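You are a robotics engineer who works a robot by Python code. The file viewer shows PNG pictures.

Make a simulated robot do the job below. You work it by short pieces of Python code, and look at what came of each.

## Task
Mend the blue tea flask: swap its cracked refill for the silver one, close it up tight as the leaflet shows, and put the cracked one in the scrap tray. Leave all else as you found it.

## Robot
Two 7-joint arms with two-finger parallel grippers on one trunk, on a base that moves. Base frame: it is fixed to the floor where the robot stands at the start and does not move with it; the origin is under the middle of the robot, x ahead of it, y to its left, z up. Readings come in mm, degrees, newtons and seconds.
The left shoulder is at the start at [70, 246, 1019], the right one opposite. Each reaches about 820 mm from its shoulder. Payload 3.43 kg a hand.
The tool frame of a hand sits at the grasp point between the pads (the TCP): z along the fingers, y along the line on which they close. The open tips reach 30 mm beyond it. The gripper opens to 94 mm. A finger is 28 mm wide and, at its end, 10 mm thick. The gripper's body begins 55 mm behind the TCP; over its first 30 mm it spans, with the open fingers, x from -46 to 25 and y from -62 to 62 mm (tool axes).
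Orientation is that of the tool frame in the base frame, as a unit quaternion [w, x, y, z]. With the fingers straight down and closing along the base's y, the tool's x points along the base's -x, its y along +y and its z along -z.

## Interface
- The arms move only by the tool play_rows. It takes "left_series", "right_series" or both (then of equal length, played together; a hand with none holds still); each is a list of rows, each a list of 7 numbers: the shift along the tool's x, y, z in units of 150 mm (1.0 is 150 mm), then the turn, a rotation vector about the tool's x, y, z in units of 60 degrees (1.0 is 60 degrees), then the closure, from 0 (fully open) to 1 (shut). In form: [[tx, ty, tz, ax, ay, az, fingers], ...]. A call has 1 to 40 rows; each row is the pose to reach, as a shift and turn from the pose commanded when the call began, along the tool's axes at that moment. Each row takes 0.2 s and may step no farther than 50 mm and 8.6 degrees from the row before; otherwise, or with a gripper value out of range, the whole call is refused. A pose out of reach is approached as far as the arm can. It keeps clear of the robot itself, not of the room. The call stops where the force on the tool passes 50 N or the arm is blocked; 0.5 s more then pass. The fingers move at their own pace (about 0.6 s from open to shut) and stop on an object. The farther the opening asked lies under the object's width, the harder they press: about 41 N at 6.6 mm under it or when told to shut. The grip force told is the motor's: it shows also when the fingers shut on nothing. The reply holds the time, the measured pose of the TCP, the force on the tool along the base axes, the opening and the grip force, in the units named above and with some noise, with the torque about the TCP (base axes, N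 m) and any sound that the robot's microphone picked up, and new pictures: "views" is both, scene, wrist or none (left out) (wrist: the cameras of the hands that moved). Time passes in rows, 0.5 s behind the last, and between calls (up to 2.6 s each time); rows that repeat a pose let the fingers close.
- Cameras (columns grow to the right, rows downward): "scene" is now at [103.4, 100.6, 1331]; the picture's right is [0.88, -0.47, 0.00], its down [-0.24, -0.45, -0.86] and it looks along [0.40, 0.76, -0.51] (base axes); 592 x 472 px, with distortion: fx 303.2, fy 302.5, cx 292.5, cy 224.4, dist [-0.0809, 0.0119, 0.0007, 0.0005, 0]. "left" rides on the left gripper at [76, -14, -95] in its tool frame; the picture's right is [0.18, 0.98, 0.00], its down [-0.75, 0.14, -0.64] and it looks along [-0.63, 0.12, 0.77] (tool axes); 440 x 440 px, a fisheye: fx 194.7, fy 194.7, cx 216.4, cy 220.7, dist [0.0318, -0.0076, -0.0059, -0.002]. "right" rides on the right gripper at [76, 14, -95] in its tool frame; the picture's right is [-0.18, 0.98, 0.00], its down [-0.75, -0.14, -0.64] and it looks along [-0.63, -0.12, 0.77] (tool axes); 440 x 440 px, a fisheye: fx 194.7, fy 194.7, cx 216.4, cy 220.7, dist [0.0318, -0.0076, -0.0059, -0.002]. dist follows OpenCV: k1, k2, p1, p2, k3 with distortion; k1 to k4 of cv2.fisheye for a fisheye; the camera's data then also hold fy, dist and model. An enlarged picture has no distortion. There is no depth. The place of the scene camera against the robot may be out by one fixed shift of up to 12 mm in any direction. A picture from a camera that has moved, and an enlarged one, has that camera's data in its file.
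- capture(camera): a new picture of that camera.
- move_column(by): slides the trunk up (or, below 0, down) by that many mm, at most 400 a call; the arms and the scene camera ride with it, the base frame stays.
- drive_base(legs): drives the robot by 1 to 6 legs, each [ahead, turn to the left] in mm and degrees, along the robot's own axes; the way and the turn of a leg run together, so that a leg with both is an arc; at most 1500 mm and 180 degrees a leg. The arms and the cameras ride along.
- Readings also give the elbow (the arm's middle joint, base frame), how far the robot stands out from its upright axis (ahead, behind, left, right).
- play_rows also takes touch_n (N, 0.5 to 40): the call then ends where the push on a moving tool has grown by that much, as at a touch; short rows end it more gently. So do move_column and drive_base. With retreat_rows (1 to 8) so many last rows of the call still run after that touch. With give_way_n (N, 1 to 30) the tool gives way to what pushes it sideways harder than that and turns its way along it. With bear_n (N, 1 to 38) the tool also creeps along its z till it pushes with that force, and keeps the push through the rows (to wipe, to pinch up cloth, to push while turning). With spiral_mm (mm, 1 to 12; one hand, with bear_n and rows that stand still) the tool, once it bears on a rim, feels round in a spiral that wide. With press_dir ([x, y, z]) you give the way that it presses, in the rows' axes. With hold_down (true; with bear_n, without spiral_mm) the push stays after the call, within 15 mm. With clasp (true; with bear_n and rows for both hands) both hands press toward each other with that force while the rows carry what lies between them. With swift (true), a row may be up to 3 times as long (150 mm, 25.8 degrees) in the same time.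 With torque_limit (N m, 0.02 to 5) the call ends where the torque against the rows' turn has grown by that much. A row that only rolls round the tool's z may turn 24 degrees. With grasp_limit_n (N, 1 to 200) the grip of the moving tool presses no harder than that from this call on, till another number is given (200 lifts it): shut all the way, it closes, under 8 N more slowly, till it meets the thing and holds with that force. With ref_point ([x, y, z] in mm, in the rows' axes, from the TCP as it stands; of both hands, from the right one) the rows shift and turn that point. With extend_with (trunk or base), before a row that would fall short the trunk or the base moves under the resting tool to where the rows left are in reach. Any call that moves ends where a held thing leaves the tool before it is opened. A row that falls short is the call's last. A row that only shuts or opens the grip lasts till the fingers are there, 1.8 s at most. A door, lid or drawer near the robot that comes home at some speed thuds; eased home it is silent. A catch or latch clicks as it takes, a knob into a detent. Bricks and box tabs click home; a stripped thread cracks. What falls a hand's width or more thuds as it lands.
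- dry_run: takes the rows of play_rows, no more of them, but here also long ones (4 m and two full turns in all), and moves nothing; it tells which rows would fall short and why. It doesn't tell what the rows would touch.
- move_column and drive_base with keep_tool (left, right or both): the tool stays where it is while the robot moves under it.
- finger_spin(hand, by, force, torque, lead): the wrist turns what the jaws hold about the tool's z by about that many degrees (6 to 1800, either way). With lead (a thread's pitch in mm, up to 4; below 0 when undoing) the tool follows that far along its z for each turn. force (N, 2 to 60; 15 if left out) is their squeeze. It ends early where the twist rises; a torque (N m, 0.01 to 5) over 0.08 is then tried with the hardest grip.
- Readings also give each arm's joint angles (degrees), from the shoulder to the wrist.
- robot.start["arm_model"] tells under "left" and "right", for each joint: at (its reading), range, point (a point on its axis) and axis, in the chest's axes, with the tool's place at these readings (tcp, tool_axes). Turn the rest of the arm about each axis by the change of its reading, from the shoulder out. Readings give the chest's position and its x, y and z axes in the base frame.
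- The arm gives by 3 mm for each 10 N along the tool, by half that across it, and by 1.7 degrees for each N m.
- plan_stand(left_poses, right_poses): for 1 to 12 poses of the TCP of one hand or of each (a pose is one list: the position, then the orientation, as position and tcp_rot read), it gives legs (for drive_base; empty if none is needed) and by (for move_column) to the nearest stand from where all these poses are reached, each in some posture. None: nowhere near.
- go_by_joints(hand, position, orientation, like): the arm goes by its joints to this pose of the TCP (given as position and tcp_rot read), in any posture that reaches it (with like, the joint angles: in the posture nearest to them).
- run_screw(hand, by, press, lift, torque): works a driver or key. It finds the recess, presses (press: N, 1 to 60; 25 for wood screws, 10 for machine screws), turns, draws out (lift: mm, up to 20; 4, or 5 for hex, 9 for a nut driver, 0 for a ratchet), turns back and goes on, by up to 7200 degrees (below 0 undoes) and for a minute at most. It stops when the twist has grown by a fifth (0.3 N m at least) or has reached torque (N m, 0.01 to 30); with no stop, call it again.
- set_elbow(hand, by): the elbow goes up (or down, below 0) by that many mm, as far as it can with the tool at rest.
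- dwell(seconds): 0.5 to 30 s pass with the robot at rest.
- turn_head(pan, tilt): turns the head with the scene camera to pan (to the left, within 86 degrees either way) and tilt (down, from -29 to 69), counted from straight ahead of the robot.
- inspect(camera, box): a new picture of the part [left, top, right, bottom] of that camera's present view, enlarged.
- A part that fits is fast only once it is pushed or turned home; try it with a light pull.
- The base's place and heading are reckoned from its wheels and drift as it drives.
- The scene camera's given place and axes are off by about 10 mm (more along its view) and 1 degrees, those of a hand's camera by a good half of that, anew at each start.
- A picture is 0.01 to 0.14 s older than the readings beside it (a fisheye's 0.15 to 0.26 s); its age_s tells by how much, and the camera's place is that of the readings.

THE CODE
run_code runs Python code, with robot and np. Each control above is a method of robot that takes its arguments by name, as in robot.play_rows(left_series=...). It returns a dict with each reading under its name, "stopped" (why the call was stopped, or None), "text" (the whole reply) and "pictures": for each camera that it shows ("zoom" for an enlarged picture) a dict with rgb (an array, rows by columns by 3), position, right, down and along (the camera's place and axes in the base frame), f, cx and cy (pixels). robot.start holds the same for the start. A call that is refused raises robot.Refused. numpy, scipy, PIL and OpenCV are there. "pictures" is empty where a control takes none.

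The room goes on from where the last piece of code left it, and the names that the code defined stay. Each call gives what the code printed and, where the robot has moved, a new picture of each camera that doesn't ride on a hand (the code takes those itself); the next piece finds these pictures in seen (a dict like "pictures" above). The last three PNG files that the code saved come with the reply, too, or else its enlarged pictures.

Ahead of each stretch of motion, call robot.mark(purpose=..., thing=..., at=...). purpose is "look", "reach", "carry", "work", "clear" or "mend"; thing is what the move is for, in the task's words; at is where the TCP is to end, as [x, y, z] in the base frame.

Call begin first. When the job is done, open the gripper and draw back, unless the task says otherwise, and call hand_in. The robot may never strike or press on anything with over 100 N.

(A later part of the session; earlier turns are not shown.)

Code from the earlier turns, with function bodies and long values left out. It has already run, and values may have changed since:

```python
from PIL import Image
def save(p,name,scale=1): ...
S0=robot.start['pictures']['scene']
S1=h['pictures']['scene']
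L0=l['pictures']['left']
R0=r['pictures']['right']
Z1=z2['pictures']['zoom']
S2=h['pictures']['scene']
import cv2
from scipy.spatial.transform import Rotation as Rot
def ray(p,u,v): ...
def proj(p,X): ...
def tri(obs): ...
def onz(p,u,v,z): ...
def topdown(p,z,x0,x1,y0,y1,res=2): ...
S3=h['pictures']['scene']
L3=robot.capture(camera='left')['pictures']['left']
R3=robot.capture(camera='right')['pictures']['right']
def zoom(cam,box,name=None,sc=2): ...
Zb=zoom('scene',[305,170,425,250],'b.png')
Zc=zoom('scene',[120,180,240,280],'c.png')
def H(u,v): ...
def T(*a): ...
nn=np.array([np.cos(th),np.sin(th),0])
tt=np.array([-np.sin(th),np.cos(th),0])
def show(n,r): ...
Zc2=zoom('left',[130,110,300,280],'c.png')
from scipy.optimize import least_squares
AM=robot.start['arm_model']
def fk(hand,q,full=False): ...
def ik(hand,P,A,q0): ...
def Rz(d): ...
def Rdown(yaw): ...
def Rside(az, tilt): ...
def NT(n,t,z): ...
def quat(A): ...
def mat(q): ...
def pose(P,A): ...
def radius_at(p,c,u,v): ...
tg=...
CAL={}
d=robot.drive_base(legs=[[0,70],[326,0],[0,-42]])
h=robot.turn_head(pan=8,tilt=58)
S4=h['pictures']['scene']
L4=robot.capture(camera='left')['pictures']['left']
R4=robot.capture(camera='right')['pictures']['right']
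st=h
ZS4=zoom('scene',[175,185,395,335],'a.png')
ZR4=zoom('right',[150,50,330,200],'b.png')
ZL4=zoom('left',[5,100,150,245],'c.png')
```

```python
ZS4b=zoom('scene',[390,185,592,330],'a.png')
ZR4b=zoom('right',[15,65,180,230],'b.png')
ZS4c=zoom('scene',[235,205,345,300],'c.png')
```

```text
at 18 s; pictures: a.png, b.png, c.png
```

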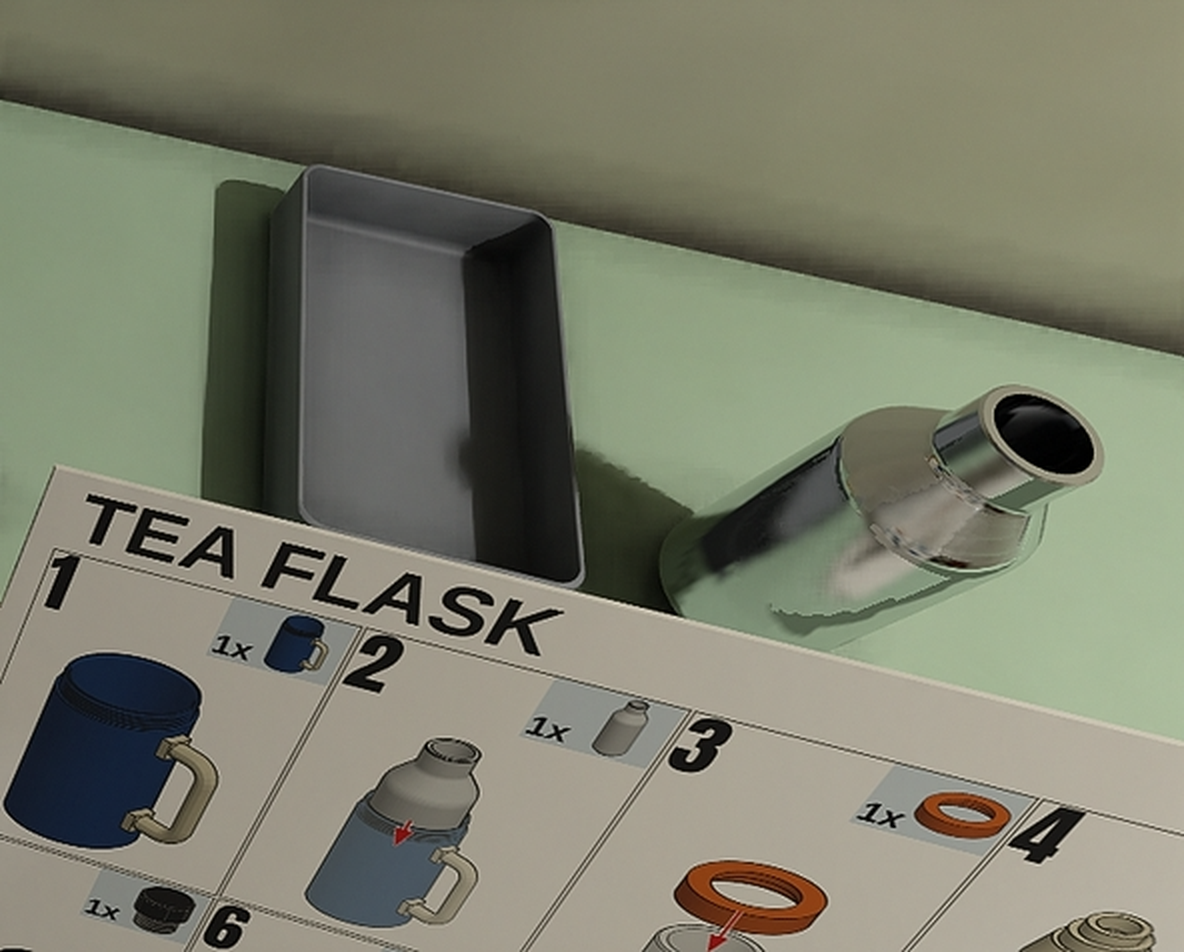

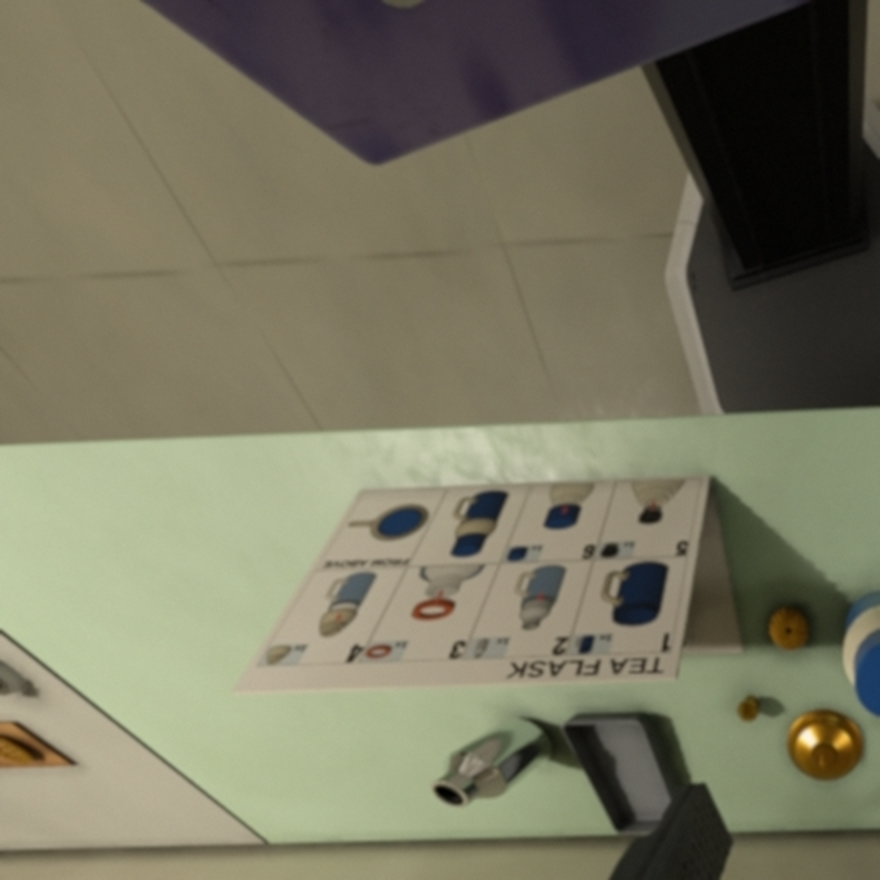

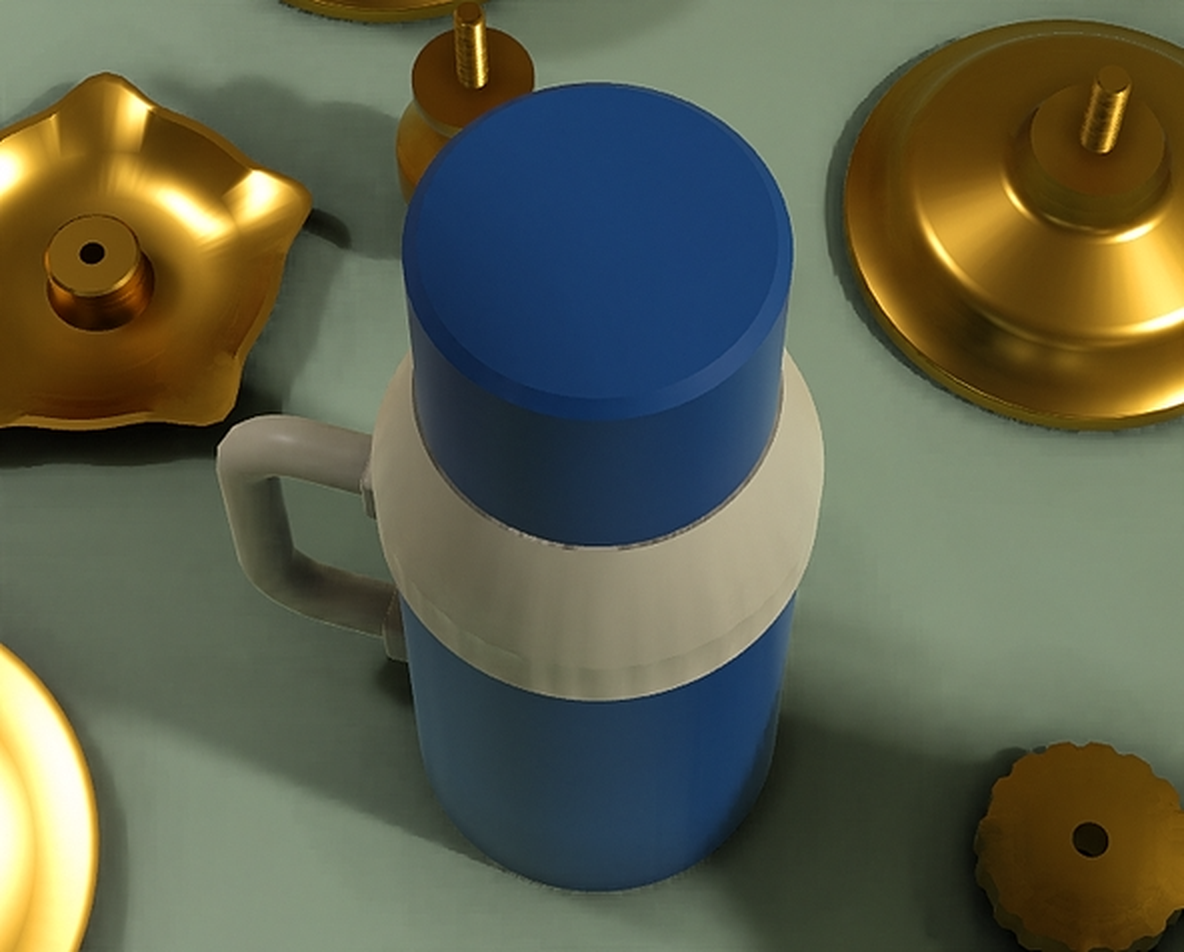

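```python
FR=zoom('right',[110,140,330,290],'a.png')
FL=zoom('left',[100,140,320,290],'b.png')
FS=zoom('scene',[230,10,420,165],'c.png')
def draw(p,pts,name,sc=2,col=(255,0,0)):
    im=np.array(Image.fromarray(p['rgb']).resize((p['rgb'].shape[1]*sc,p['rgb'].shape[0]*sc),Image.LANCZOS))
    for u,v in proj(p,pts):
        if abs(u)<5000 and abs(v)<5000: cv2.circle(im,(int(round((u+.5)*sc-.5)),int(round((v+.5)*sc-.5))),1,col,-1)
    Image.fromarray(im).save(name)
def toolpts(s,hand,pts): return np.array(pts)@mat(s[hand+'_tcp_rot']).T+np.array(s[hand+'_position'])
tp=[[x,y,z] for x in(-14,-7,0,7,14) for y in(-47,47) for z in(0,15,30)]
draw(FR,toolpts(st,'right',tp),'a.png'); draw(FL,toolpts(st,'left',tp),'b.png'); draw(FS,toolpts(st,'right',tp),'c.png')
```

```text
at 18 s; pictures: a.png, b.png, c.png
```

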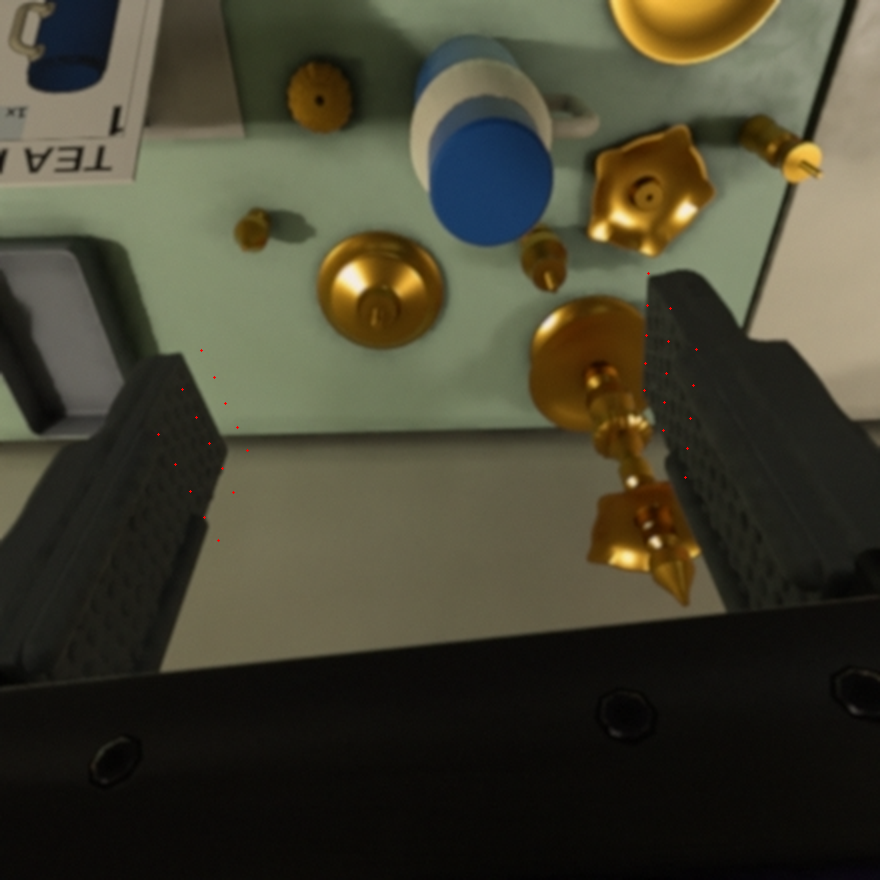

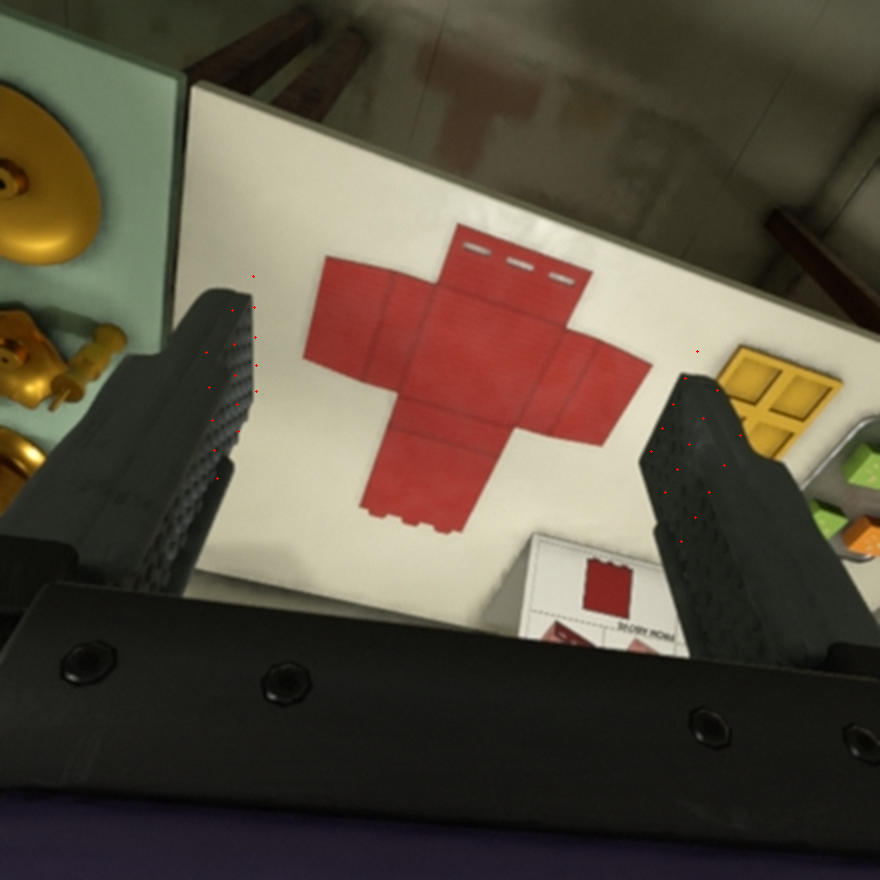

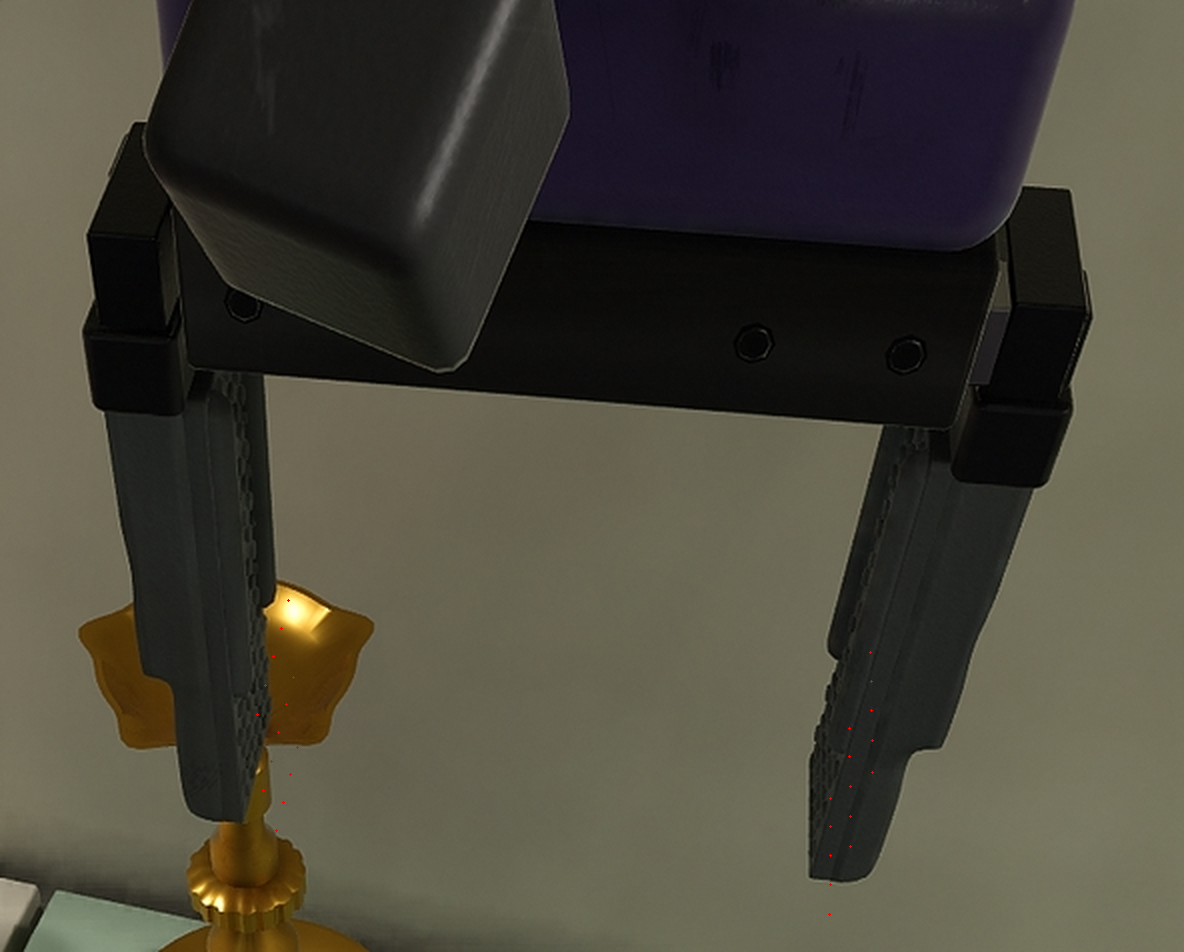

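```python
def corr(p,cam,prm,epoch=1):
    e=prm[cam]; B=np.stack([p['right'],p['down'],p['along']],1)
    U,_,Vt=np.linalg.svd(B); B=U@Vt
    pos=np.array(p['position'],float)+B@e[:3]; B=B@Rot.from_rotvec(np.radians(e[3:6])).as_matrix()
    if cam=='scene': pos=pos+Rz(0 if epoch==0 else 28.6)@prm['shift']
    if epoch==0:
        Ro=Rz(prm['odo'][2]); pos=Ro@pos+np.r_[prm['odo'][:2],0]; B=Ro@B
    q=dict(p); q.update(position=pos,right=B[:,0],down=B[:,1],along=B[:,2]); return q
PIC={'S0':(S0,'scene',0),'S1':(S1,'scene',0),'S2':(S2,'scene',0),'S3':(S3,'scene',0),'L0':(L0,'left',0),'L3':(L3,'left',0),'R0':(R0,'right',0),'R3':(R3,'right',0),'Z1':(Z1,'scene',0),'Zb':(Zb,'scene',0),'Zc':(Zc,'scene',0),'Zc2':(Zc2,'left',0),
'S4':(S4,'scene',1),'L4':(L4,'left',1),'R4':(R4,'right',1),'ZS4':(ZS4,'scene',1),'ZR4':(ZR4,'right',1),'ZL4':(ZL4,'left',1),'ZS4b':(ZS4b,'scene',1),'ZR4b':(ZR4b,'right',1),'ZS4c':(ZS4c,'scene',1),'FR':(FR,'right',1),'FL':(FL,'left',1),'FS':(FS,'scene',1)}
import re
txt='''dish: Zc(35,894) Z1(20,908) Zc2(529,302) L0(486,396) R3(776,186) ZS4(194,634) ZR4(568,425) ZL4(533,636)
gear: Zc(1103,763) Z1(1025,634) ZS4(885,625) ZS4c(1090,839) ZR4(202,566) ZL4(298,627) FR(319,100)
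star: Zc(334,449) Zc2(533,518) ZS4(355,314) ZS4c(92,253) ZR4(512,657) ZL4(537,733)
pin: Zc(1117,215) Z1(1021,247) ZS4c(1112,79) ZL4(347,757) ZR4(255,775)
sp1: S3(210,425) Zc2(673,534) ZS4(97,240) ZR4(674,636)
sp2: Zc2(421,647) ZS4c(469,10) ZR4(419,741) ZL4(438,775)
cup: Zc(502,197) Z1(420,180) Zc2(258,663) ZS4c(598,241) ZR4(364,644) ZL4(228,735)
tFL: Zc2(721,64) L0(606,268) S4(293,648) ZR4(781,201) ZL4(636,579)
lBL: S3(491,640) S1(355,749) R3(609,201) R0(683,229) L3(234,313) L0(160,387) S4(715,733) ZR4(79,325) ZR4b(711,477) ZL4(163,456)
lTL: S3(496,415) S1(324,419) R3(714,347) R0(830,472) L0(136,644) ZS4b(54,465) ZR4(26,642) ZR4b(677,679) S0(860,479)
lTR: S3(878,454) R3(424,466) L3(56,497) ZR4b(233,692)
lBR: S3(821,680) S1(803,714) S2(206,896) R0(362,378) R3(384,309) S4(1090,828) ZR4b(361,490)
foot: ZS4(1043,620) ZR4(130,601) ZL4(257,623) FR(244,136)
refill: Zb(998,378) R3(486,488) ZS4b(1044,434) ZR4b(451,795)
netA: L0(777,303) L3(683,250) S4(146,570) FL(458,224) ZL4(793,663) R4(749,182)
netB: L0(833,309) L3(740,254) S4(67,543) FL(593,271) R4(789,198)
netC: L0(853,352) L3(771,293) S4(45,481) FL(652,365)
netD: L0(684,429) L3(621,347) S4(279,474) FL(303,357) ZR4(828,540)
tBR: S1(1038,404) S3(1143,433) S2(246,453) ZR4b(270,843)
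tFR: S2(526,498) R0(118,501) R3(165,433)
tBL: S3(303,348) S4(465,309) Zc2(682,712)'''
OBS=[]
for line in txt.split('\n'):
    nm,rest=line.split(':')
    for pn,u,v in re.findall(r'(\w+)\((\d+),(\d+)\)',rest): OBS.append((nm,pn,*H(float(u),float(v))))
TOBS=[('FR','right','t',1,-1,181,354),('FR','right','t',-1,-1,227,449),('FR','right','t',1,1,648,277),('FR','right','t',-1,1,645,389),
('FL','left','t',1,-1,251,295),('FL','left','t',-1,-1,253,401),('FL','left','t',1,1,681,375),('FL','left','t',-1,1,640,462),
('FS','right','t',1,1,246,821),('FS','right','t',1,-1,810,878),('FS','right','t',-1,-1,809,755),
('FR','right','s',2,-1,115,761),('FR','right','s',1,1,626,714),('FR','right','s',2,1,861,692),('FL','left','s',2,-1,89,663),('FL','left','s',1,-1,286,683),('FL','left','s',1,1,710,727),('FL','left','s',2,1,863,742),('FS','right','s',2,1,244,304),('FS','right','s',1,-1,754,343),('FS','right','s',2,-1,906,355)]
st4=st
def unpack(x): return {'scene':x[0:6],'left':x[6:12],'right':x[12:18],'shift':x[18:21],'odo':x[21:24],'g':x[24:31]}
def runBA(verbose=True,extra=None):
    names=sorted(set(o[0] for o in OBS))
    X0=[tri([(PIC[o[1]][0],o[2],o[3]) for o in OBS if o[0]==n])[0] for n in names]
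    g0=np.array([13,47,30,20,25,45,-60.])
    x0=np.r_[np.zeros(24),g0,np.ravel(X0)]
    def res(x):
        prm=unpack(x); P=dict(zip(names,x[31:].reshape(-1,3)))
        C={k:corr(v[0],v[1],prm,v[2]) for k,v in PIC.items()}
        r=[]
        for n,pn,u,v in OBS:
            sig=max(0.5,C[pn]['f']*0.0013); r+=list((proj(C[pn],P[n])[0]-[u,v])/sig)
        g=prm['g']
        for pn,hand,k,a,b,u,v in TOBS:
            t=[a*g[0],b*g[1],g[2]] if k=='t' else [g[3],b*g[3+a],g[6]]
            r+=list((proj(C[pn],toolpts(st4,hand,[t]))[0]-H(u,v))/(C[pn]['f']*0.002))
        r+=list(x[0:3]/8)+list(x[3:6]/1)+list(x[6:9]/5)+list(x[9:12]/.6)+list(x[12:15]/5)+list(x[15:18]/.6)+list(x[18:21]/7)+list(x[21:23]/10)+[x[23]/1.5]+list((g-g0)/[1,0.3,0.5,20,20,20,20])
        zs=np.array([P[k][2] for k in('tFL','tBR','tFR','tBL')]); r+=list((zs-zs.mean())/2)
        if extra: r+=list(extra(prm,P,C))
        return np.array(r)
    s=least_squares(res,x0,loss='soft_l1',f_scale=1.5); prm=unpack(s.x); P=dict(zip(names,s.x[31:].reshape(-1,3)))
    sd=np.sqrt(np.diag(np.linalg.inv(s.jac.T@s.jac)))
    if verbose:
        for k,v in prm.items(): print(k,np.round(v,2))
        for i,n in enumerate(names): print(n,P[n],'nt',np.array([P[n]@nn,P[n]@tt]),'sd',sd[31+3*i:34+3*i])
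        r=s.fun
        print('rms',np.sqrt(np.mean(r[:2*len(OBS)]**2)))
        for i,o in enumerate(OBS+TOBS):
            if np.hypot(*r[2*i:2*i+2])>2.5: print('big',o,r[2*i:2*i+2])
    return prm,P
PRM,PT=runBA()
```

```text
scene [-3.2  5.4 -7.7 -0.8  0.5  0.1]
left [-1.7 -2.7 -3.6 -0.   1.2 -0.7]
right [ 0.8 -2.7  4.9 -0.6  0.5 -0.4]
shift [ 6.3 -3.6 -4.2]
odo [-6.8  2.2  0.8]
g [ 13.1  47.3  29.9  20.9  21.9  40.  -60.7]
cup [ 443.8  554.1 1019.3] nt [605.3 371. ] sd [1.  0.8 1.3]
dish [292.4 688.4 793.2] nt [508.3 548.7] sd [1.1 0.9 1.7]
foot [540.5 373.  773.7] nt [634.9 167.9] sd [1.7 1.1 2.5]
gear [485.6 432.8 792.8] nt [603.5 242.7] sd [1.3 0.9 1.8]
lBL [359.1 307.7 778.4] nt [442.1 167.9] sd [1.2 0.9 1.7]
lBR [506.6 -89.9 777.4] nt [ 446.2 -256.2] sd [1.9 1.4 2.2]
lTL [ 499.9  359.6 1039.9] nt [592.1 169. ] sd [1.  0.7 1.3]
lTR [ 644.7  -35.6 1040.7] nt [ 594.5 -251.9] sd [1.7 1.6 1.7]
netA [ 81.8 999.3 777.4] nt [415.5 912.5] sd [1.2 1.2 2.1]
netB [  34.5 1121.   779.1] nt [ 412.1 1043. ] sd [1.3 1.8 2.4]
netC [  63.8 1240.8  779.5] nt [ 480.4 1145.9] sd [1.4 2.5 2.6]
netD [286.  966.7 776.8] nt [596.5 812.7] sd [1.3 1.5 2. ]
pin [645.4 532.6 847.5] nt [787.6 282.5] sd [1.8 1.2 2. ]
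refill [793.2  47.7 957.6] nt [ 762.5 -223.8] sd [2.3 1.5 2.1]
sp1 [388.  809.9 899.9] nt [639.4 630.6] sd [1.4 1.9 2.7]
sp2 [542.4 666.1 883.5] nt [736. 443.] sd [1.7 1.1 2.2]
star [466.  743.1 791.9] nt [690.2 541.3] sd [1.4 1.2 2.1]
tBL [679.4 968.5 773.6] nt [967.3 681.1] sd [3.2 2.7 3.2]
tBR [1236.1 -522.1  770.8] nt [ 986.1 -910. ] sd [5.2 3.9 2.6]
tFL [137.2 765.2 770.6] nt [388.2 673.5] sd [1.1 1.  2. ]
tFR [ 689.2 -720.1  771.4] nt [ 404.5 -911. ] sd [4.  4.9 2.9]
rms 1.2759717862656823
big ('dish', 'ZL4', 266.25, 317.75) [0.  3.3]
big ('star', 'ZL4', 268.25, 366.25) [-0.1  7.5]
big ('sp1', 'ZR4', 336.75, 317.75) [-2.4 -1.5]
big ('sp2', 'ZR4', 209.25, 370.25) [3.4 1.4]
big ('cup', 'Zc2', 128.75, 331.25) [-1.8 -2. ]
big ('tFL', 'L0', 302.75, 133.75) [-1.3  2.8]
big ('tFL', 'ZL4', 317.75, 289.25) [-0.4  2.7]
big ('lBL', 'S3', 245.25, 319.75) [-1.  -3.3]
big ('lBL', 'R3', 304.25, 100.25) [-2.9 -0.1]
big ('lTL', 'L0', 67.75, 321.75) [0.1 5.4]
big ('lTR', 'L3', 27.75, 248.25) [-5.1  2.1]
big ('tBL', 'S3', 151.25, 173.75) [ 2.5 -0.6]
big ('FL', 'left', 't', 1, 1, 681, 375) [ 2.6 -1.5]
big ('FR', 'right', 's', 2, -1, 115, 761) [-116.8    8.1]
big ('FR', 'right', 's', 1, 1, 626, 714) [ 3.5 -2.3]
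at 18 s; pictures: none, as the robot has not moved
```

```python
TOBS=[('FR','right','s',1,-1,115,761) if o==('FR','right','s',2,-1,115,761) else o for o in TOBS]
OBS=[o for o in OBS if (o[0],o[1]) not in [('star','ZL4'),('lTL','L0'),('lTR','L3'),('dish','ZL4')]]
PRM,PT=runBA()
def C_(p,cam,ep=1): return corr(p,cam,PRM,ep)
def circ(c,r,z,n=72): a=np.linspace(0,2*np.pi,n,endpoint=False); return np.stack([c[0]+r*np.cos(a),c[1]+r*np.sin(a),np.full(n,z)],1)
cS=C_(ZS4c,'scene'); cZ1=C_(Z1,'scene',0); cZc=C_(Zc,'scene',0); cL=C_(Zc2,'left',0); cR=C_(ZR4,'right')
c=PT['cup']
for nm,p,a,b in [('cup',cZc,(372,280),(668,220)),('body',cZc,(540,710),(840,590)),('shoulder',cZc,(440,520),(788,430)),('cup',cS,(408,320),(789,320)),('body',cS,(408,660),(786,660)),('sh',cS,(372,470),(824,470))]:
    print(nm,radius_at(p,c,*a),radius_at(p,c,*b))
def oncyl(p,c,r,u,v,far=False):
    o,d=ray(p,*H(u,v)); w=o[:2]-c[:2]; A=d[:2]@d[:2]; B=w@d[:2]; D=B*B-A*(w@w-r*r); s=(-B+(1 if far else -1)*np.sqrt(max(D,0)))/A; return o+s*d
for nm,r_,o1,o2,o3 in [('cup bottom',35.7,(600,547),(500,385),(580,447)),('shoulder bottom',46.7,(600,700),(560,527),(640,600)),('body bottom',44,(600,890),(720,765),(760,853))]:
    print(nm,oncyl(cS,c,r_,*o1)[2],oncyl(cZ1,c,r_,*o2)[2],oncyl(cZc,c,r_,*o3)[2])
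def handle(c,az,r1,z0,z1):
    e=np.array([np.cos(np.radians(az)),np.sin(np.radians(az)),0]); c=np.array([c[0],c[1],0])
    return np.array([c+e*r+[0,0,z] for z in(z0,z1) for r in np.arange(46,r1,2)]+[c+e*r1+[0,0,z] for z in np.arange(z0,z1,2)])
mp=np.vstack([circ(c,35.7,1016),circ(c,45,775),handle(c,110,83,805,885)])
draw(cS,mp,'a.png'); draw(cZ1,mp,'b.png'); draw(cL,mp,'c.png')
```

```text
scene [-1.5  3.5 -7.5 -0.9  0.5  0.2]
left [-1.1 -2.7 -5.2 -0.   1.1 -0.6]
right [ 1.6 -2.1  5.  -0.4  0.4 -0.4]
shift [ 4.9 -1.8 -4. ]
odo [-7.5  1.9  0.8]
g [ 13.2  47.5  29.9  23.4  21.6  39.1 -62.7]
cup [ 442.3  553.3 1021. ] nt [603.5 370.8] sd [1.  0.7 1.3]
dish [291.  688.  795.3] nt [506.9 548.7] sd [1.1 1.  1.9]
foot [537.4 372.7 776.6] nt [631.8 168.6] sd [1.6 1.  2.4]
gear [483.1 432.1 795.1] nt [601.  242.9] sd [1.2 0.8 1.7]
lBL [356.8 307.4 780.5] nt [439.8 168.4] sd [1.1 0.8 1.6]
lBR [502.9 -89.  780.2] nt [ 443.  -254.1] sd [1.7 1.4 2.2]
lTL [ 498.5  359.4 1040.8] nt [590.8 169.3] sd [0.9 0.7 1.3]
lTR [ 642.2  -35.4 1041.9] nt [ 592.2 -250.8] sd [1.6 1.5 1.6]
netA [ 81.  998.8 779. ] nt [414.6 912.3] sd [1.2 1.2 2.1]
netB [  34.  1120.4  780.7] nt [ 411.5 1042.7] sd [1.3 1.8 2.4]
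netC [  63.6 1240.2  781.1] nt [ 479.9 1145.4] sd [1.5 2.5 2.7]
netD [285.2 965.7 777.9] nt [595.5 812. ] sd [1.3 1.5 2. ]
pin [642.6 531.3 849.4] nt [784.5 282.2] sd [1.7 1.1 1.9]
refill [790.4  47.4 958. ] nt [ 759.8 -223.1] sd [2.2 1.5 2. ]
sp1 [386.9 809.2 900.9] nt [638.2 630.3] sd [1.4 1.8 2.6]
sp2 [540.2 664.9 885.5] nt [733.5 442.6] sd [1.7 1.  2.1]
star [464.4 742.  793.8] nt [688.3 540.8] sd [1.5 1.4 2.7]
tBL [677.5 966.5 775.2] nt [964.8 679.9] sd [3.2 2.6 3.2]
tBR [1228.1 -520.2  772.6] nt [ 979.3 -905.4] sd [4.9 4.  2.5]
tFL [136.  764.9 772. ] nt [387.  673.6] sd [1.1 1.  1.9]
tFR [ 683.7 -716.9  772.9] nt [ 400.4 -906.1] sd [3.7 4.8 2.9]
rms 1.0625317532009877
big ('dish', 'L0', 242.75, 197.75) [1.4 2.2]
big ('dish', 'R3', 387.75, 92.75) [2.6 1.1]
big ('sp2', 'ZR4', 209.25, 370.25) [3.7 1.6]
big ('cup', 'ZL4', 113.75, 367.25) [0.5 3.1]
big ('tFL', 'L0', 302.75, 133.75) [-1.5  2.9]
big ('tFL', 'ZL4', 317.75, 289.25) [-0.2  3.1]
big ('lBL', 'S3', 245.25, 319.75) [-1.  -3.2]
big ('lBL', 'R3', 304.25, 100.25) [-2.7 -0.1]
big ('lTR', 'R3', 211.75, 232.75) [-0.4  2.8]
big ('tBL', 'S3', 151.25, 173.75) [ 2.4 -0.8]
cup 36.263630658403805 -37.30225768553367
body 47.31502588145627 -47.384314307955606
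shoulder 47.94491699560313 -48.57468869033257
cup 37.26342318829016 -37.37337116365186
body 46.49585003291588 -45.74028988990051
sh 48.361947233642155 -48.22438895120868
cup bottom 961.8217892427615 962.9629320012401 959.5417810991484
shoulder bottom 907.7232149843836 909.4619153987037 905.9211897076336
body bottom 772.5378438578302 774.4041436413428 770.56601540211
at 18 s; pictures: a.png, b.png, c.png
```

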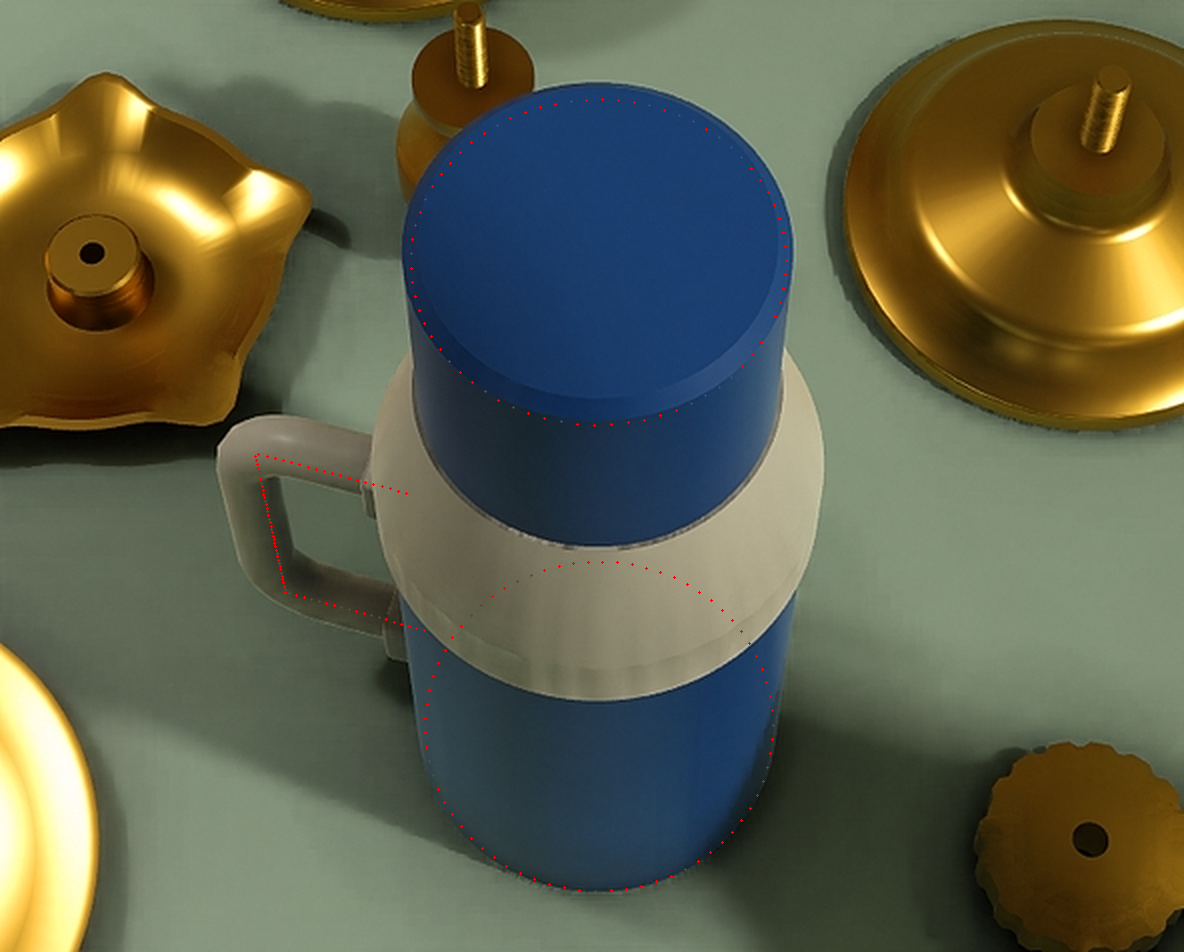

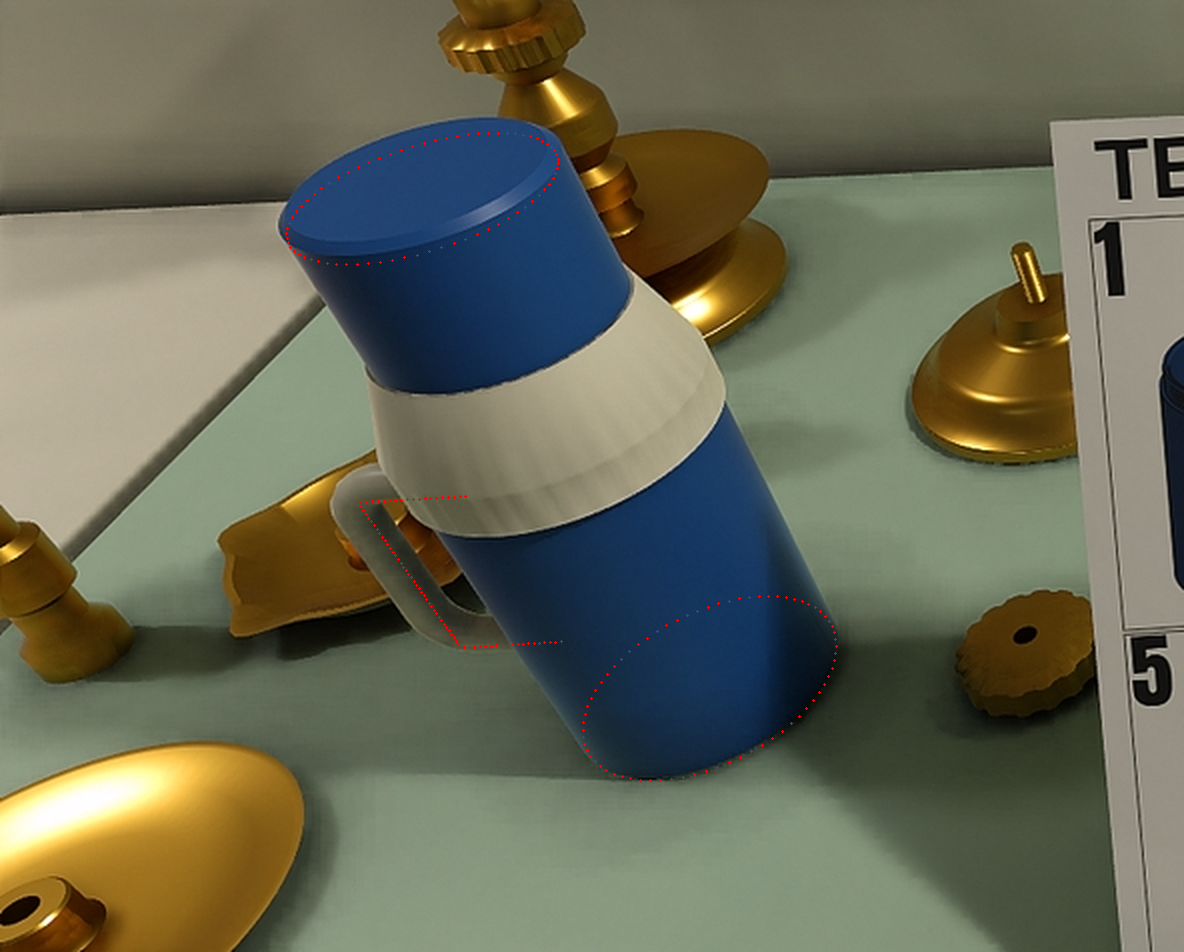

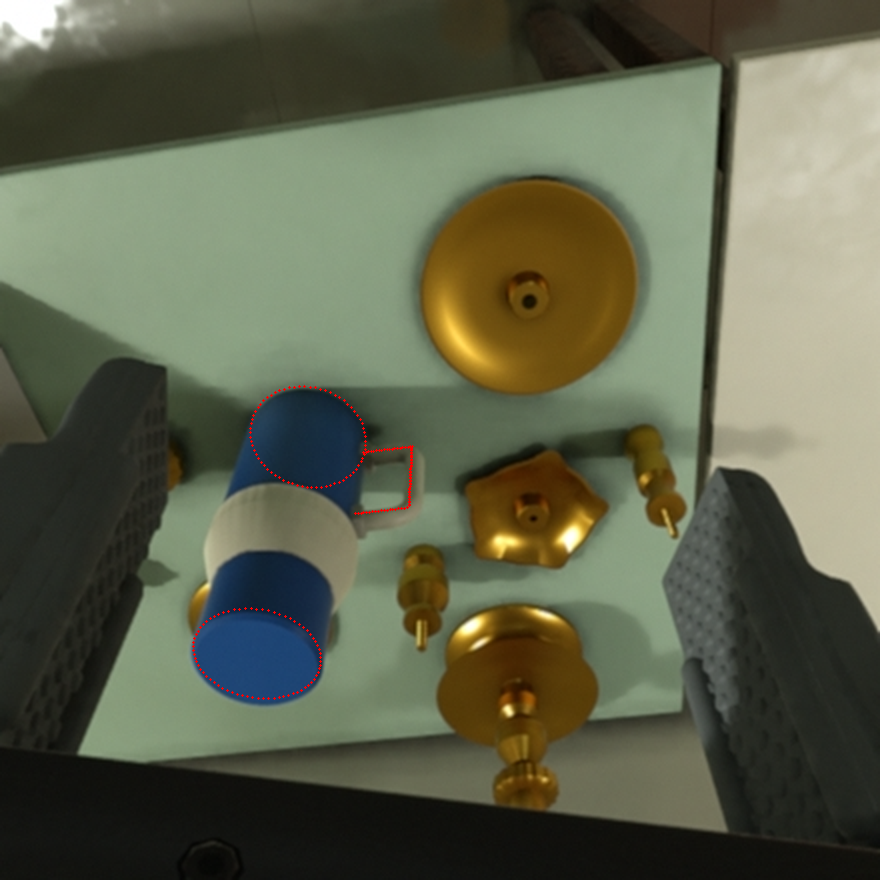

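```python
from scipy.spatial.transform import Slerp
ST={'s':st}
GRIP={'left':0.0,'right':0.0}
def meas(hand): s=ST['s']; return np.array(s[hand+'_position'],float),mat(s[hand+'_tcp_rot'])
CMD={h_:meas(h_) for h_ in('left','right')}
def g_(mm): return float(np.clip(1-mm/94.,0,1))
def dense(hand,wps,blend=40):
    # wps: list of (P,A,grip); returns a dense, corner-rounded path
    P0,A0=CMD[hand]; Ps=[P0]+[np.array(w[0],float) for w in wps]; As=[A0]+[w[1] for w in wps]; Gs=[GRIP[hand]]+[w[2] for w in wps]
    L=[max(np.linalg.norm(Ps[i+1]-Ps[i]),np.degrees(Rot.from_matrix(As[i].T@As[i+1]).magnitude())*5.0,1e-3) for i in range(len(wps))]
    S=np.r_[0,np.cumsum(L)]; s=np.linspace(0,S[-1],1500)
    P=np.stack([np.interp(s,S,[p[k] for p in Ps]) for k in range(3)],1)
    for i in range(1,len(wps)):
        b=min(blend,L[i-1]*0.5,L[i]*0.5); m_=(s>S[i]-b)&(s<S[i]+b); u=((s[m_]-S[i]+b)/(2*b))[:,None]
        a=Ps[i]+(Ps[i-1]-Ps[i])*b/L[i-1]; c=Ps[i]+(Ps[i+1]-Ps[i])*b/L[i]
        P[m_]=(1-u)**2*a+2*u*(1-u)*Ps[i]+u*u*c
    return s,P,Slerp(S,Rot.from_matrix(As)),np.interp(s,S,Gs)
def prof(n):
    k=np.arange(n); w=np.minimum(np.minimum((k+1)/3.,(n-k)/4.),1); return np.cumsum(w)/w.sum()
def torow(hand,P,A,g):
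    P0,A0=CMD[hand]
    return [float(x) for x in np.r_[A0.T@(P-P0)/150,np.degrees(Rot.from_matrix(A0.T@A).as_rotvec())/60,np.clip(g,0,1)]]
def plan(paths,step=38,blend=40,n=None):
    D={h_:dense(h_,w,blend) for h_,w in paths.items()}
    Lm=max(d[0][-1] for d in D.values())
    if n is None:
        n=1
        while np.diff(np.r_[0,prof(n)]).max()*Lm>step: n+=1
    rows={}; poses={}
    for h_,(s,P,sl,G) in D.items():
        ss=np.minimum(prof(n)*s[-1],s[-1]); ps=[(np.array([np.interp(x,s,P[:,k]) for k in range(3)]),sl(x).as_matrix(),float(np.interp(x,s,G))) for x in ss]
        poses[h_]=ps; rows[h_+'_series']=[torow(h_,*p) for p in ps]
    return rows,poses
def brief(r):
    known=('t:','left_','right_','trunk travel','robot x','stands out','chest','head pan')
    print('t',r['t'],'stopped',r['stopped'],'chest z',r['chest position'][2],[x for x in r['text'].split('\n') if not x.startswith(known)])
    for h_ in('left','right'):
        A=mat(r[h_+'_tcp_rot'])
        print(' ',h_,r[h_+'_position'],'yaw %.1f'%np.degrees(np.arctan2(-A[1,0],-A[0,0])),'z',np.round(A[:,2],3).tolist(),'F',r[h_+'_contact_force'],'T',r[h_+'_ft_torque'],'open',r[h_+'_opening'],r[h_+'_grasp_force'],'\n     q',r[h_+'_joint angles'],'elbow',r[h_+'_elbow'])
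def go(paths,step=38,blend=40,n=None,hold=0,**kw):
    rows,poses=plan(paths,step,blend,n)
    for k in rows: rows[k]+= [rows[k][-1]]*hold
    r=robot.play_rows(**rows,**kw); ST['s']=r
    for h_ in paths:
        GRIP[h_]=poses[h_][-1][2]
        CMD[h_]=meas(h_) if (r['stopped'] or 'bear_n' in kw or 'give_way_n' in kw) else poses[h_][-1][:2]
    brief(r); return r
def dry(paths,**kw):
    rows,_=plan(paths,**kw); print([len(v) for v in rows.values()]); r=robot.dry_run(**rows); print(r['text']); return r
AX=np.array([442.3,553.3]); ZT=776.5; HAZ=109.5
def at(c,z): return np.array([c[0],c[1],z],float)
eh=np.array([np.cos(np.radians(HAZ)),np.sin(np.radians(HAZ)),0])
AL=Rside(HAZ-180,36); PL=at(AX,892)+89*eh; PLpre=PL-AL[:,2]*60
paths={'left':[(PL-AL[:,2]*150+[0,0,20],AL,g_(50)),(PLpre,AL,g_(50))],'right':[(at(AX,1130),Rdown(20),0),(at(AX,1075),Rdown(20),0)]}
r=dry(paths); print(r.keys())
```

```text
[19, 19]
every row is in reach
dict_keys(['stopped', 'text', 'every row is in reach', 'pictures'])
at 18 s; pictures: scene
```

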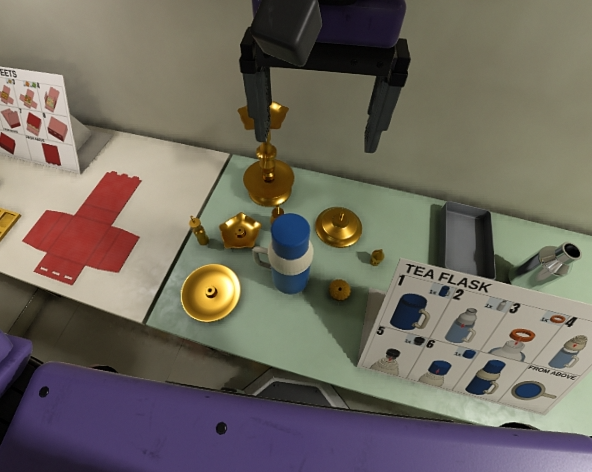

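```python
robot.mark(purpose="reach",thing="flask handle (left hand) and cup (right hand)",at=[float(x) for x in PL])
r=go(paths)
st5=r
L5=robot.capture(camera='left')['pictures']['left']; R5=robot.capture(camera='right')['pictures']['right']
mp=np.vstack([circ(AX,37.2,1018),circ(AX,46,ZT+2),circ(AX,48.2,910),handle(AX,HAZ,85,811,893)])
draw(C_(L5,'left'),mp,'a.png'); draw(C_(R5,'right'),mp,'b.png')
```

```text
t 22.2 stopped None chest z 1248.5 ["left joints allow a turn about the tool's z of: [220.0, -130.0]", "right joints allow a turn about the tool's z of: [290.0, -50.0]"]
  left [395.3, 683.1, 928.3] yaw 109.5 z [0.267, -0.762, -0.59] F [-0.6, 0.2, 0.0] T [0.0, -0.01, 0.0] open 49.4 0.0 
     q [112.8, -6.8, -19.5, 99.2, 104.5, -92.0, 38.8] elbow [302.6, 675.7, 1332.5]
  right [441.8, 553.8, 1074.5] yaw 20.1 z [0.001, -0.004, -1.0] F [0.0, 1.0, -0.1] T [0.0, 0.01, 0.0] open 94.0 0.1 
     q [113.5, 9.4, 70.4, 98.5, 86.8, 86.2, -115.0] elbow [526.5, 240.3, 1356.1]
at 22 s; pictures: scene, a.png, b.png
```

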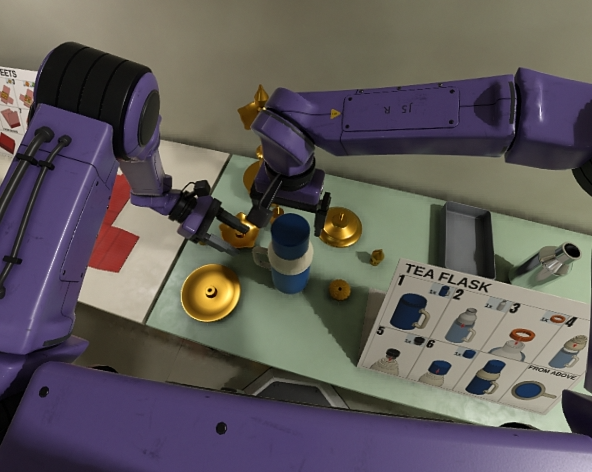

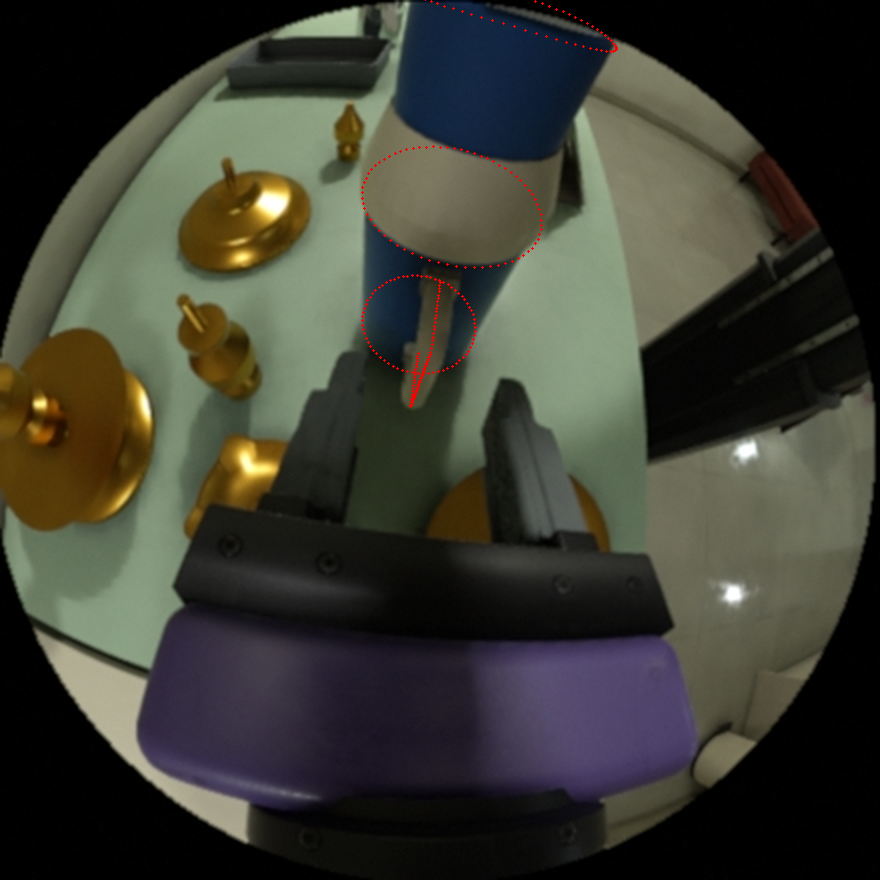

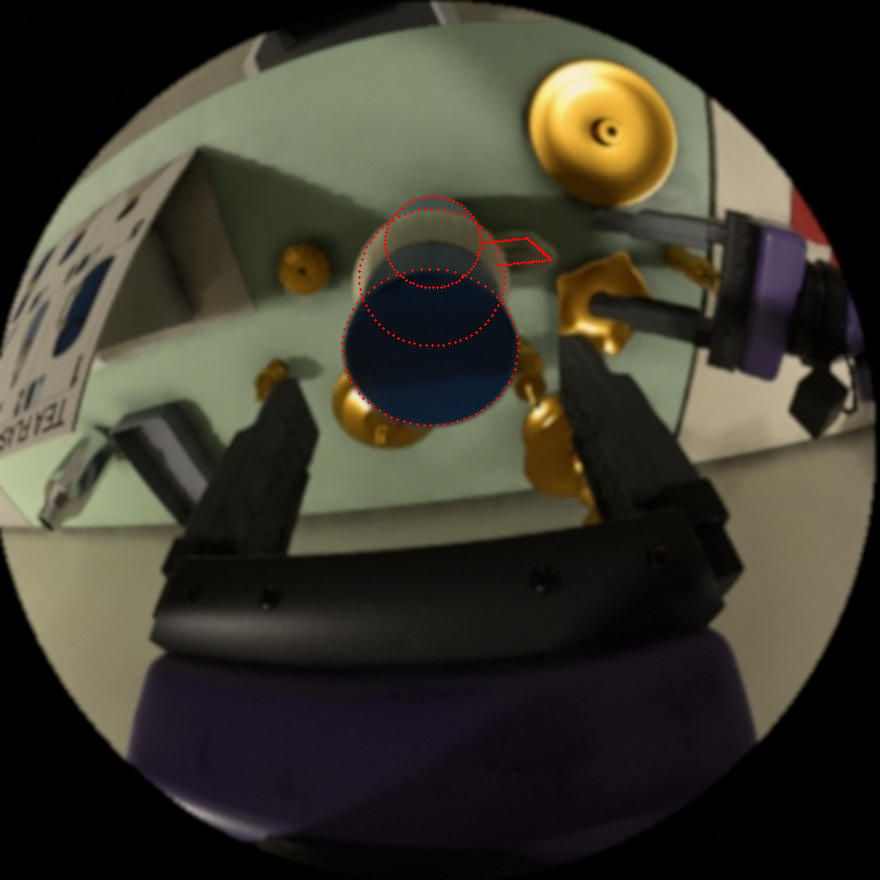

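```python
r=go({'left':[(PL,AL,g_(34))],'right':[(at(AX,1008),Rdown(20),0)]},step=20)
r=go({'left':[(PL,AL,1)],'right':[(at(AX,1008),Rdown(20),g_(66))]},n=1)
L6=robot.capture(camera='left')['pictures']['left']; R6=robot.capture(camera='right')['pictures']['right']
draw(C_(L6,'left'),mp,'a.png'); draw(C_(R6,'right'),mp,'b.png')
z=zoom('scene',[200,160,350,310],'c.png')
```

```text
t 23.9 stopped None chest z 1248.5 ["left joints allow a turn about the tool's z of: [170.0, -130.0]", "right joints allow a turn about the tool's z of: [340.0, -60.0]"]
  left [411.6, 636.6, 892.1] yaw 109.3 z [0.265, -0.765, -0.587] F [0.0, 0.0, -0.1] T [-0.03, -0.03, 0.02] open 34.0 0.0 
     q [108.7, -10.0, -14.2, 98.0, 107.0, -85.1, 35.2] elbow [313.7, 656.5, 1314.2]
  right [443.1, 554.6, 1008.7] yaw 20.1 z [-0.001, -0.004, -1.0] F [0.3, 0.9, 0.0] T [0.01, 0.0, -0.04] open 94.0 0.1 
     q [106.8, 7.4, 66.1, 97.7, 82.5, 79.4, -110.5] elbow [532.1, 254.8, 1319.5]
t 24.4 stopped None chest z 1248.6 ["left joints allow a turn about the tool's z of: [170.0, -130.0]", "right joints allow a turn about the tool's z of: [340.0, -60.0]"]
  left [413.1, 636.8, 893.5] yaw 109.4 z [0.27, -0.761, -0.59] F [-1.0, 1.4, 2.9] T [0.07, 0.02, -0.03] open 13.8 40.9 
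     q [108.7, -9.9, -14.3, 98.0, 107.0, -85.1, 35.1] elbow [315.4, 661.7, 1315.7]
  right [442.1, 553.0, 1007.1] yaw 19.9 z [0.002, -0.002, -1.0] F [1.1, 0.3, 0.1] T [0.06, -0.02, -0.03] open 74.3 33.6 
     q [106.8, 7.5, 66.0, 97.8, 82.4, 79.3, -110.2] elbow [532.1, 254.8, 1319.5]
at 24 s; pictures: scene, a.png, b.png, c.png
```

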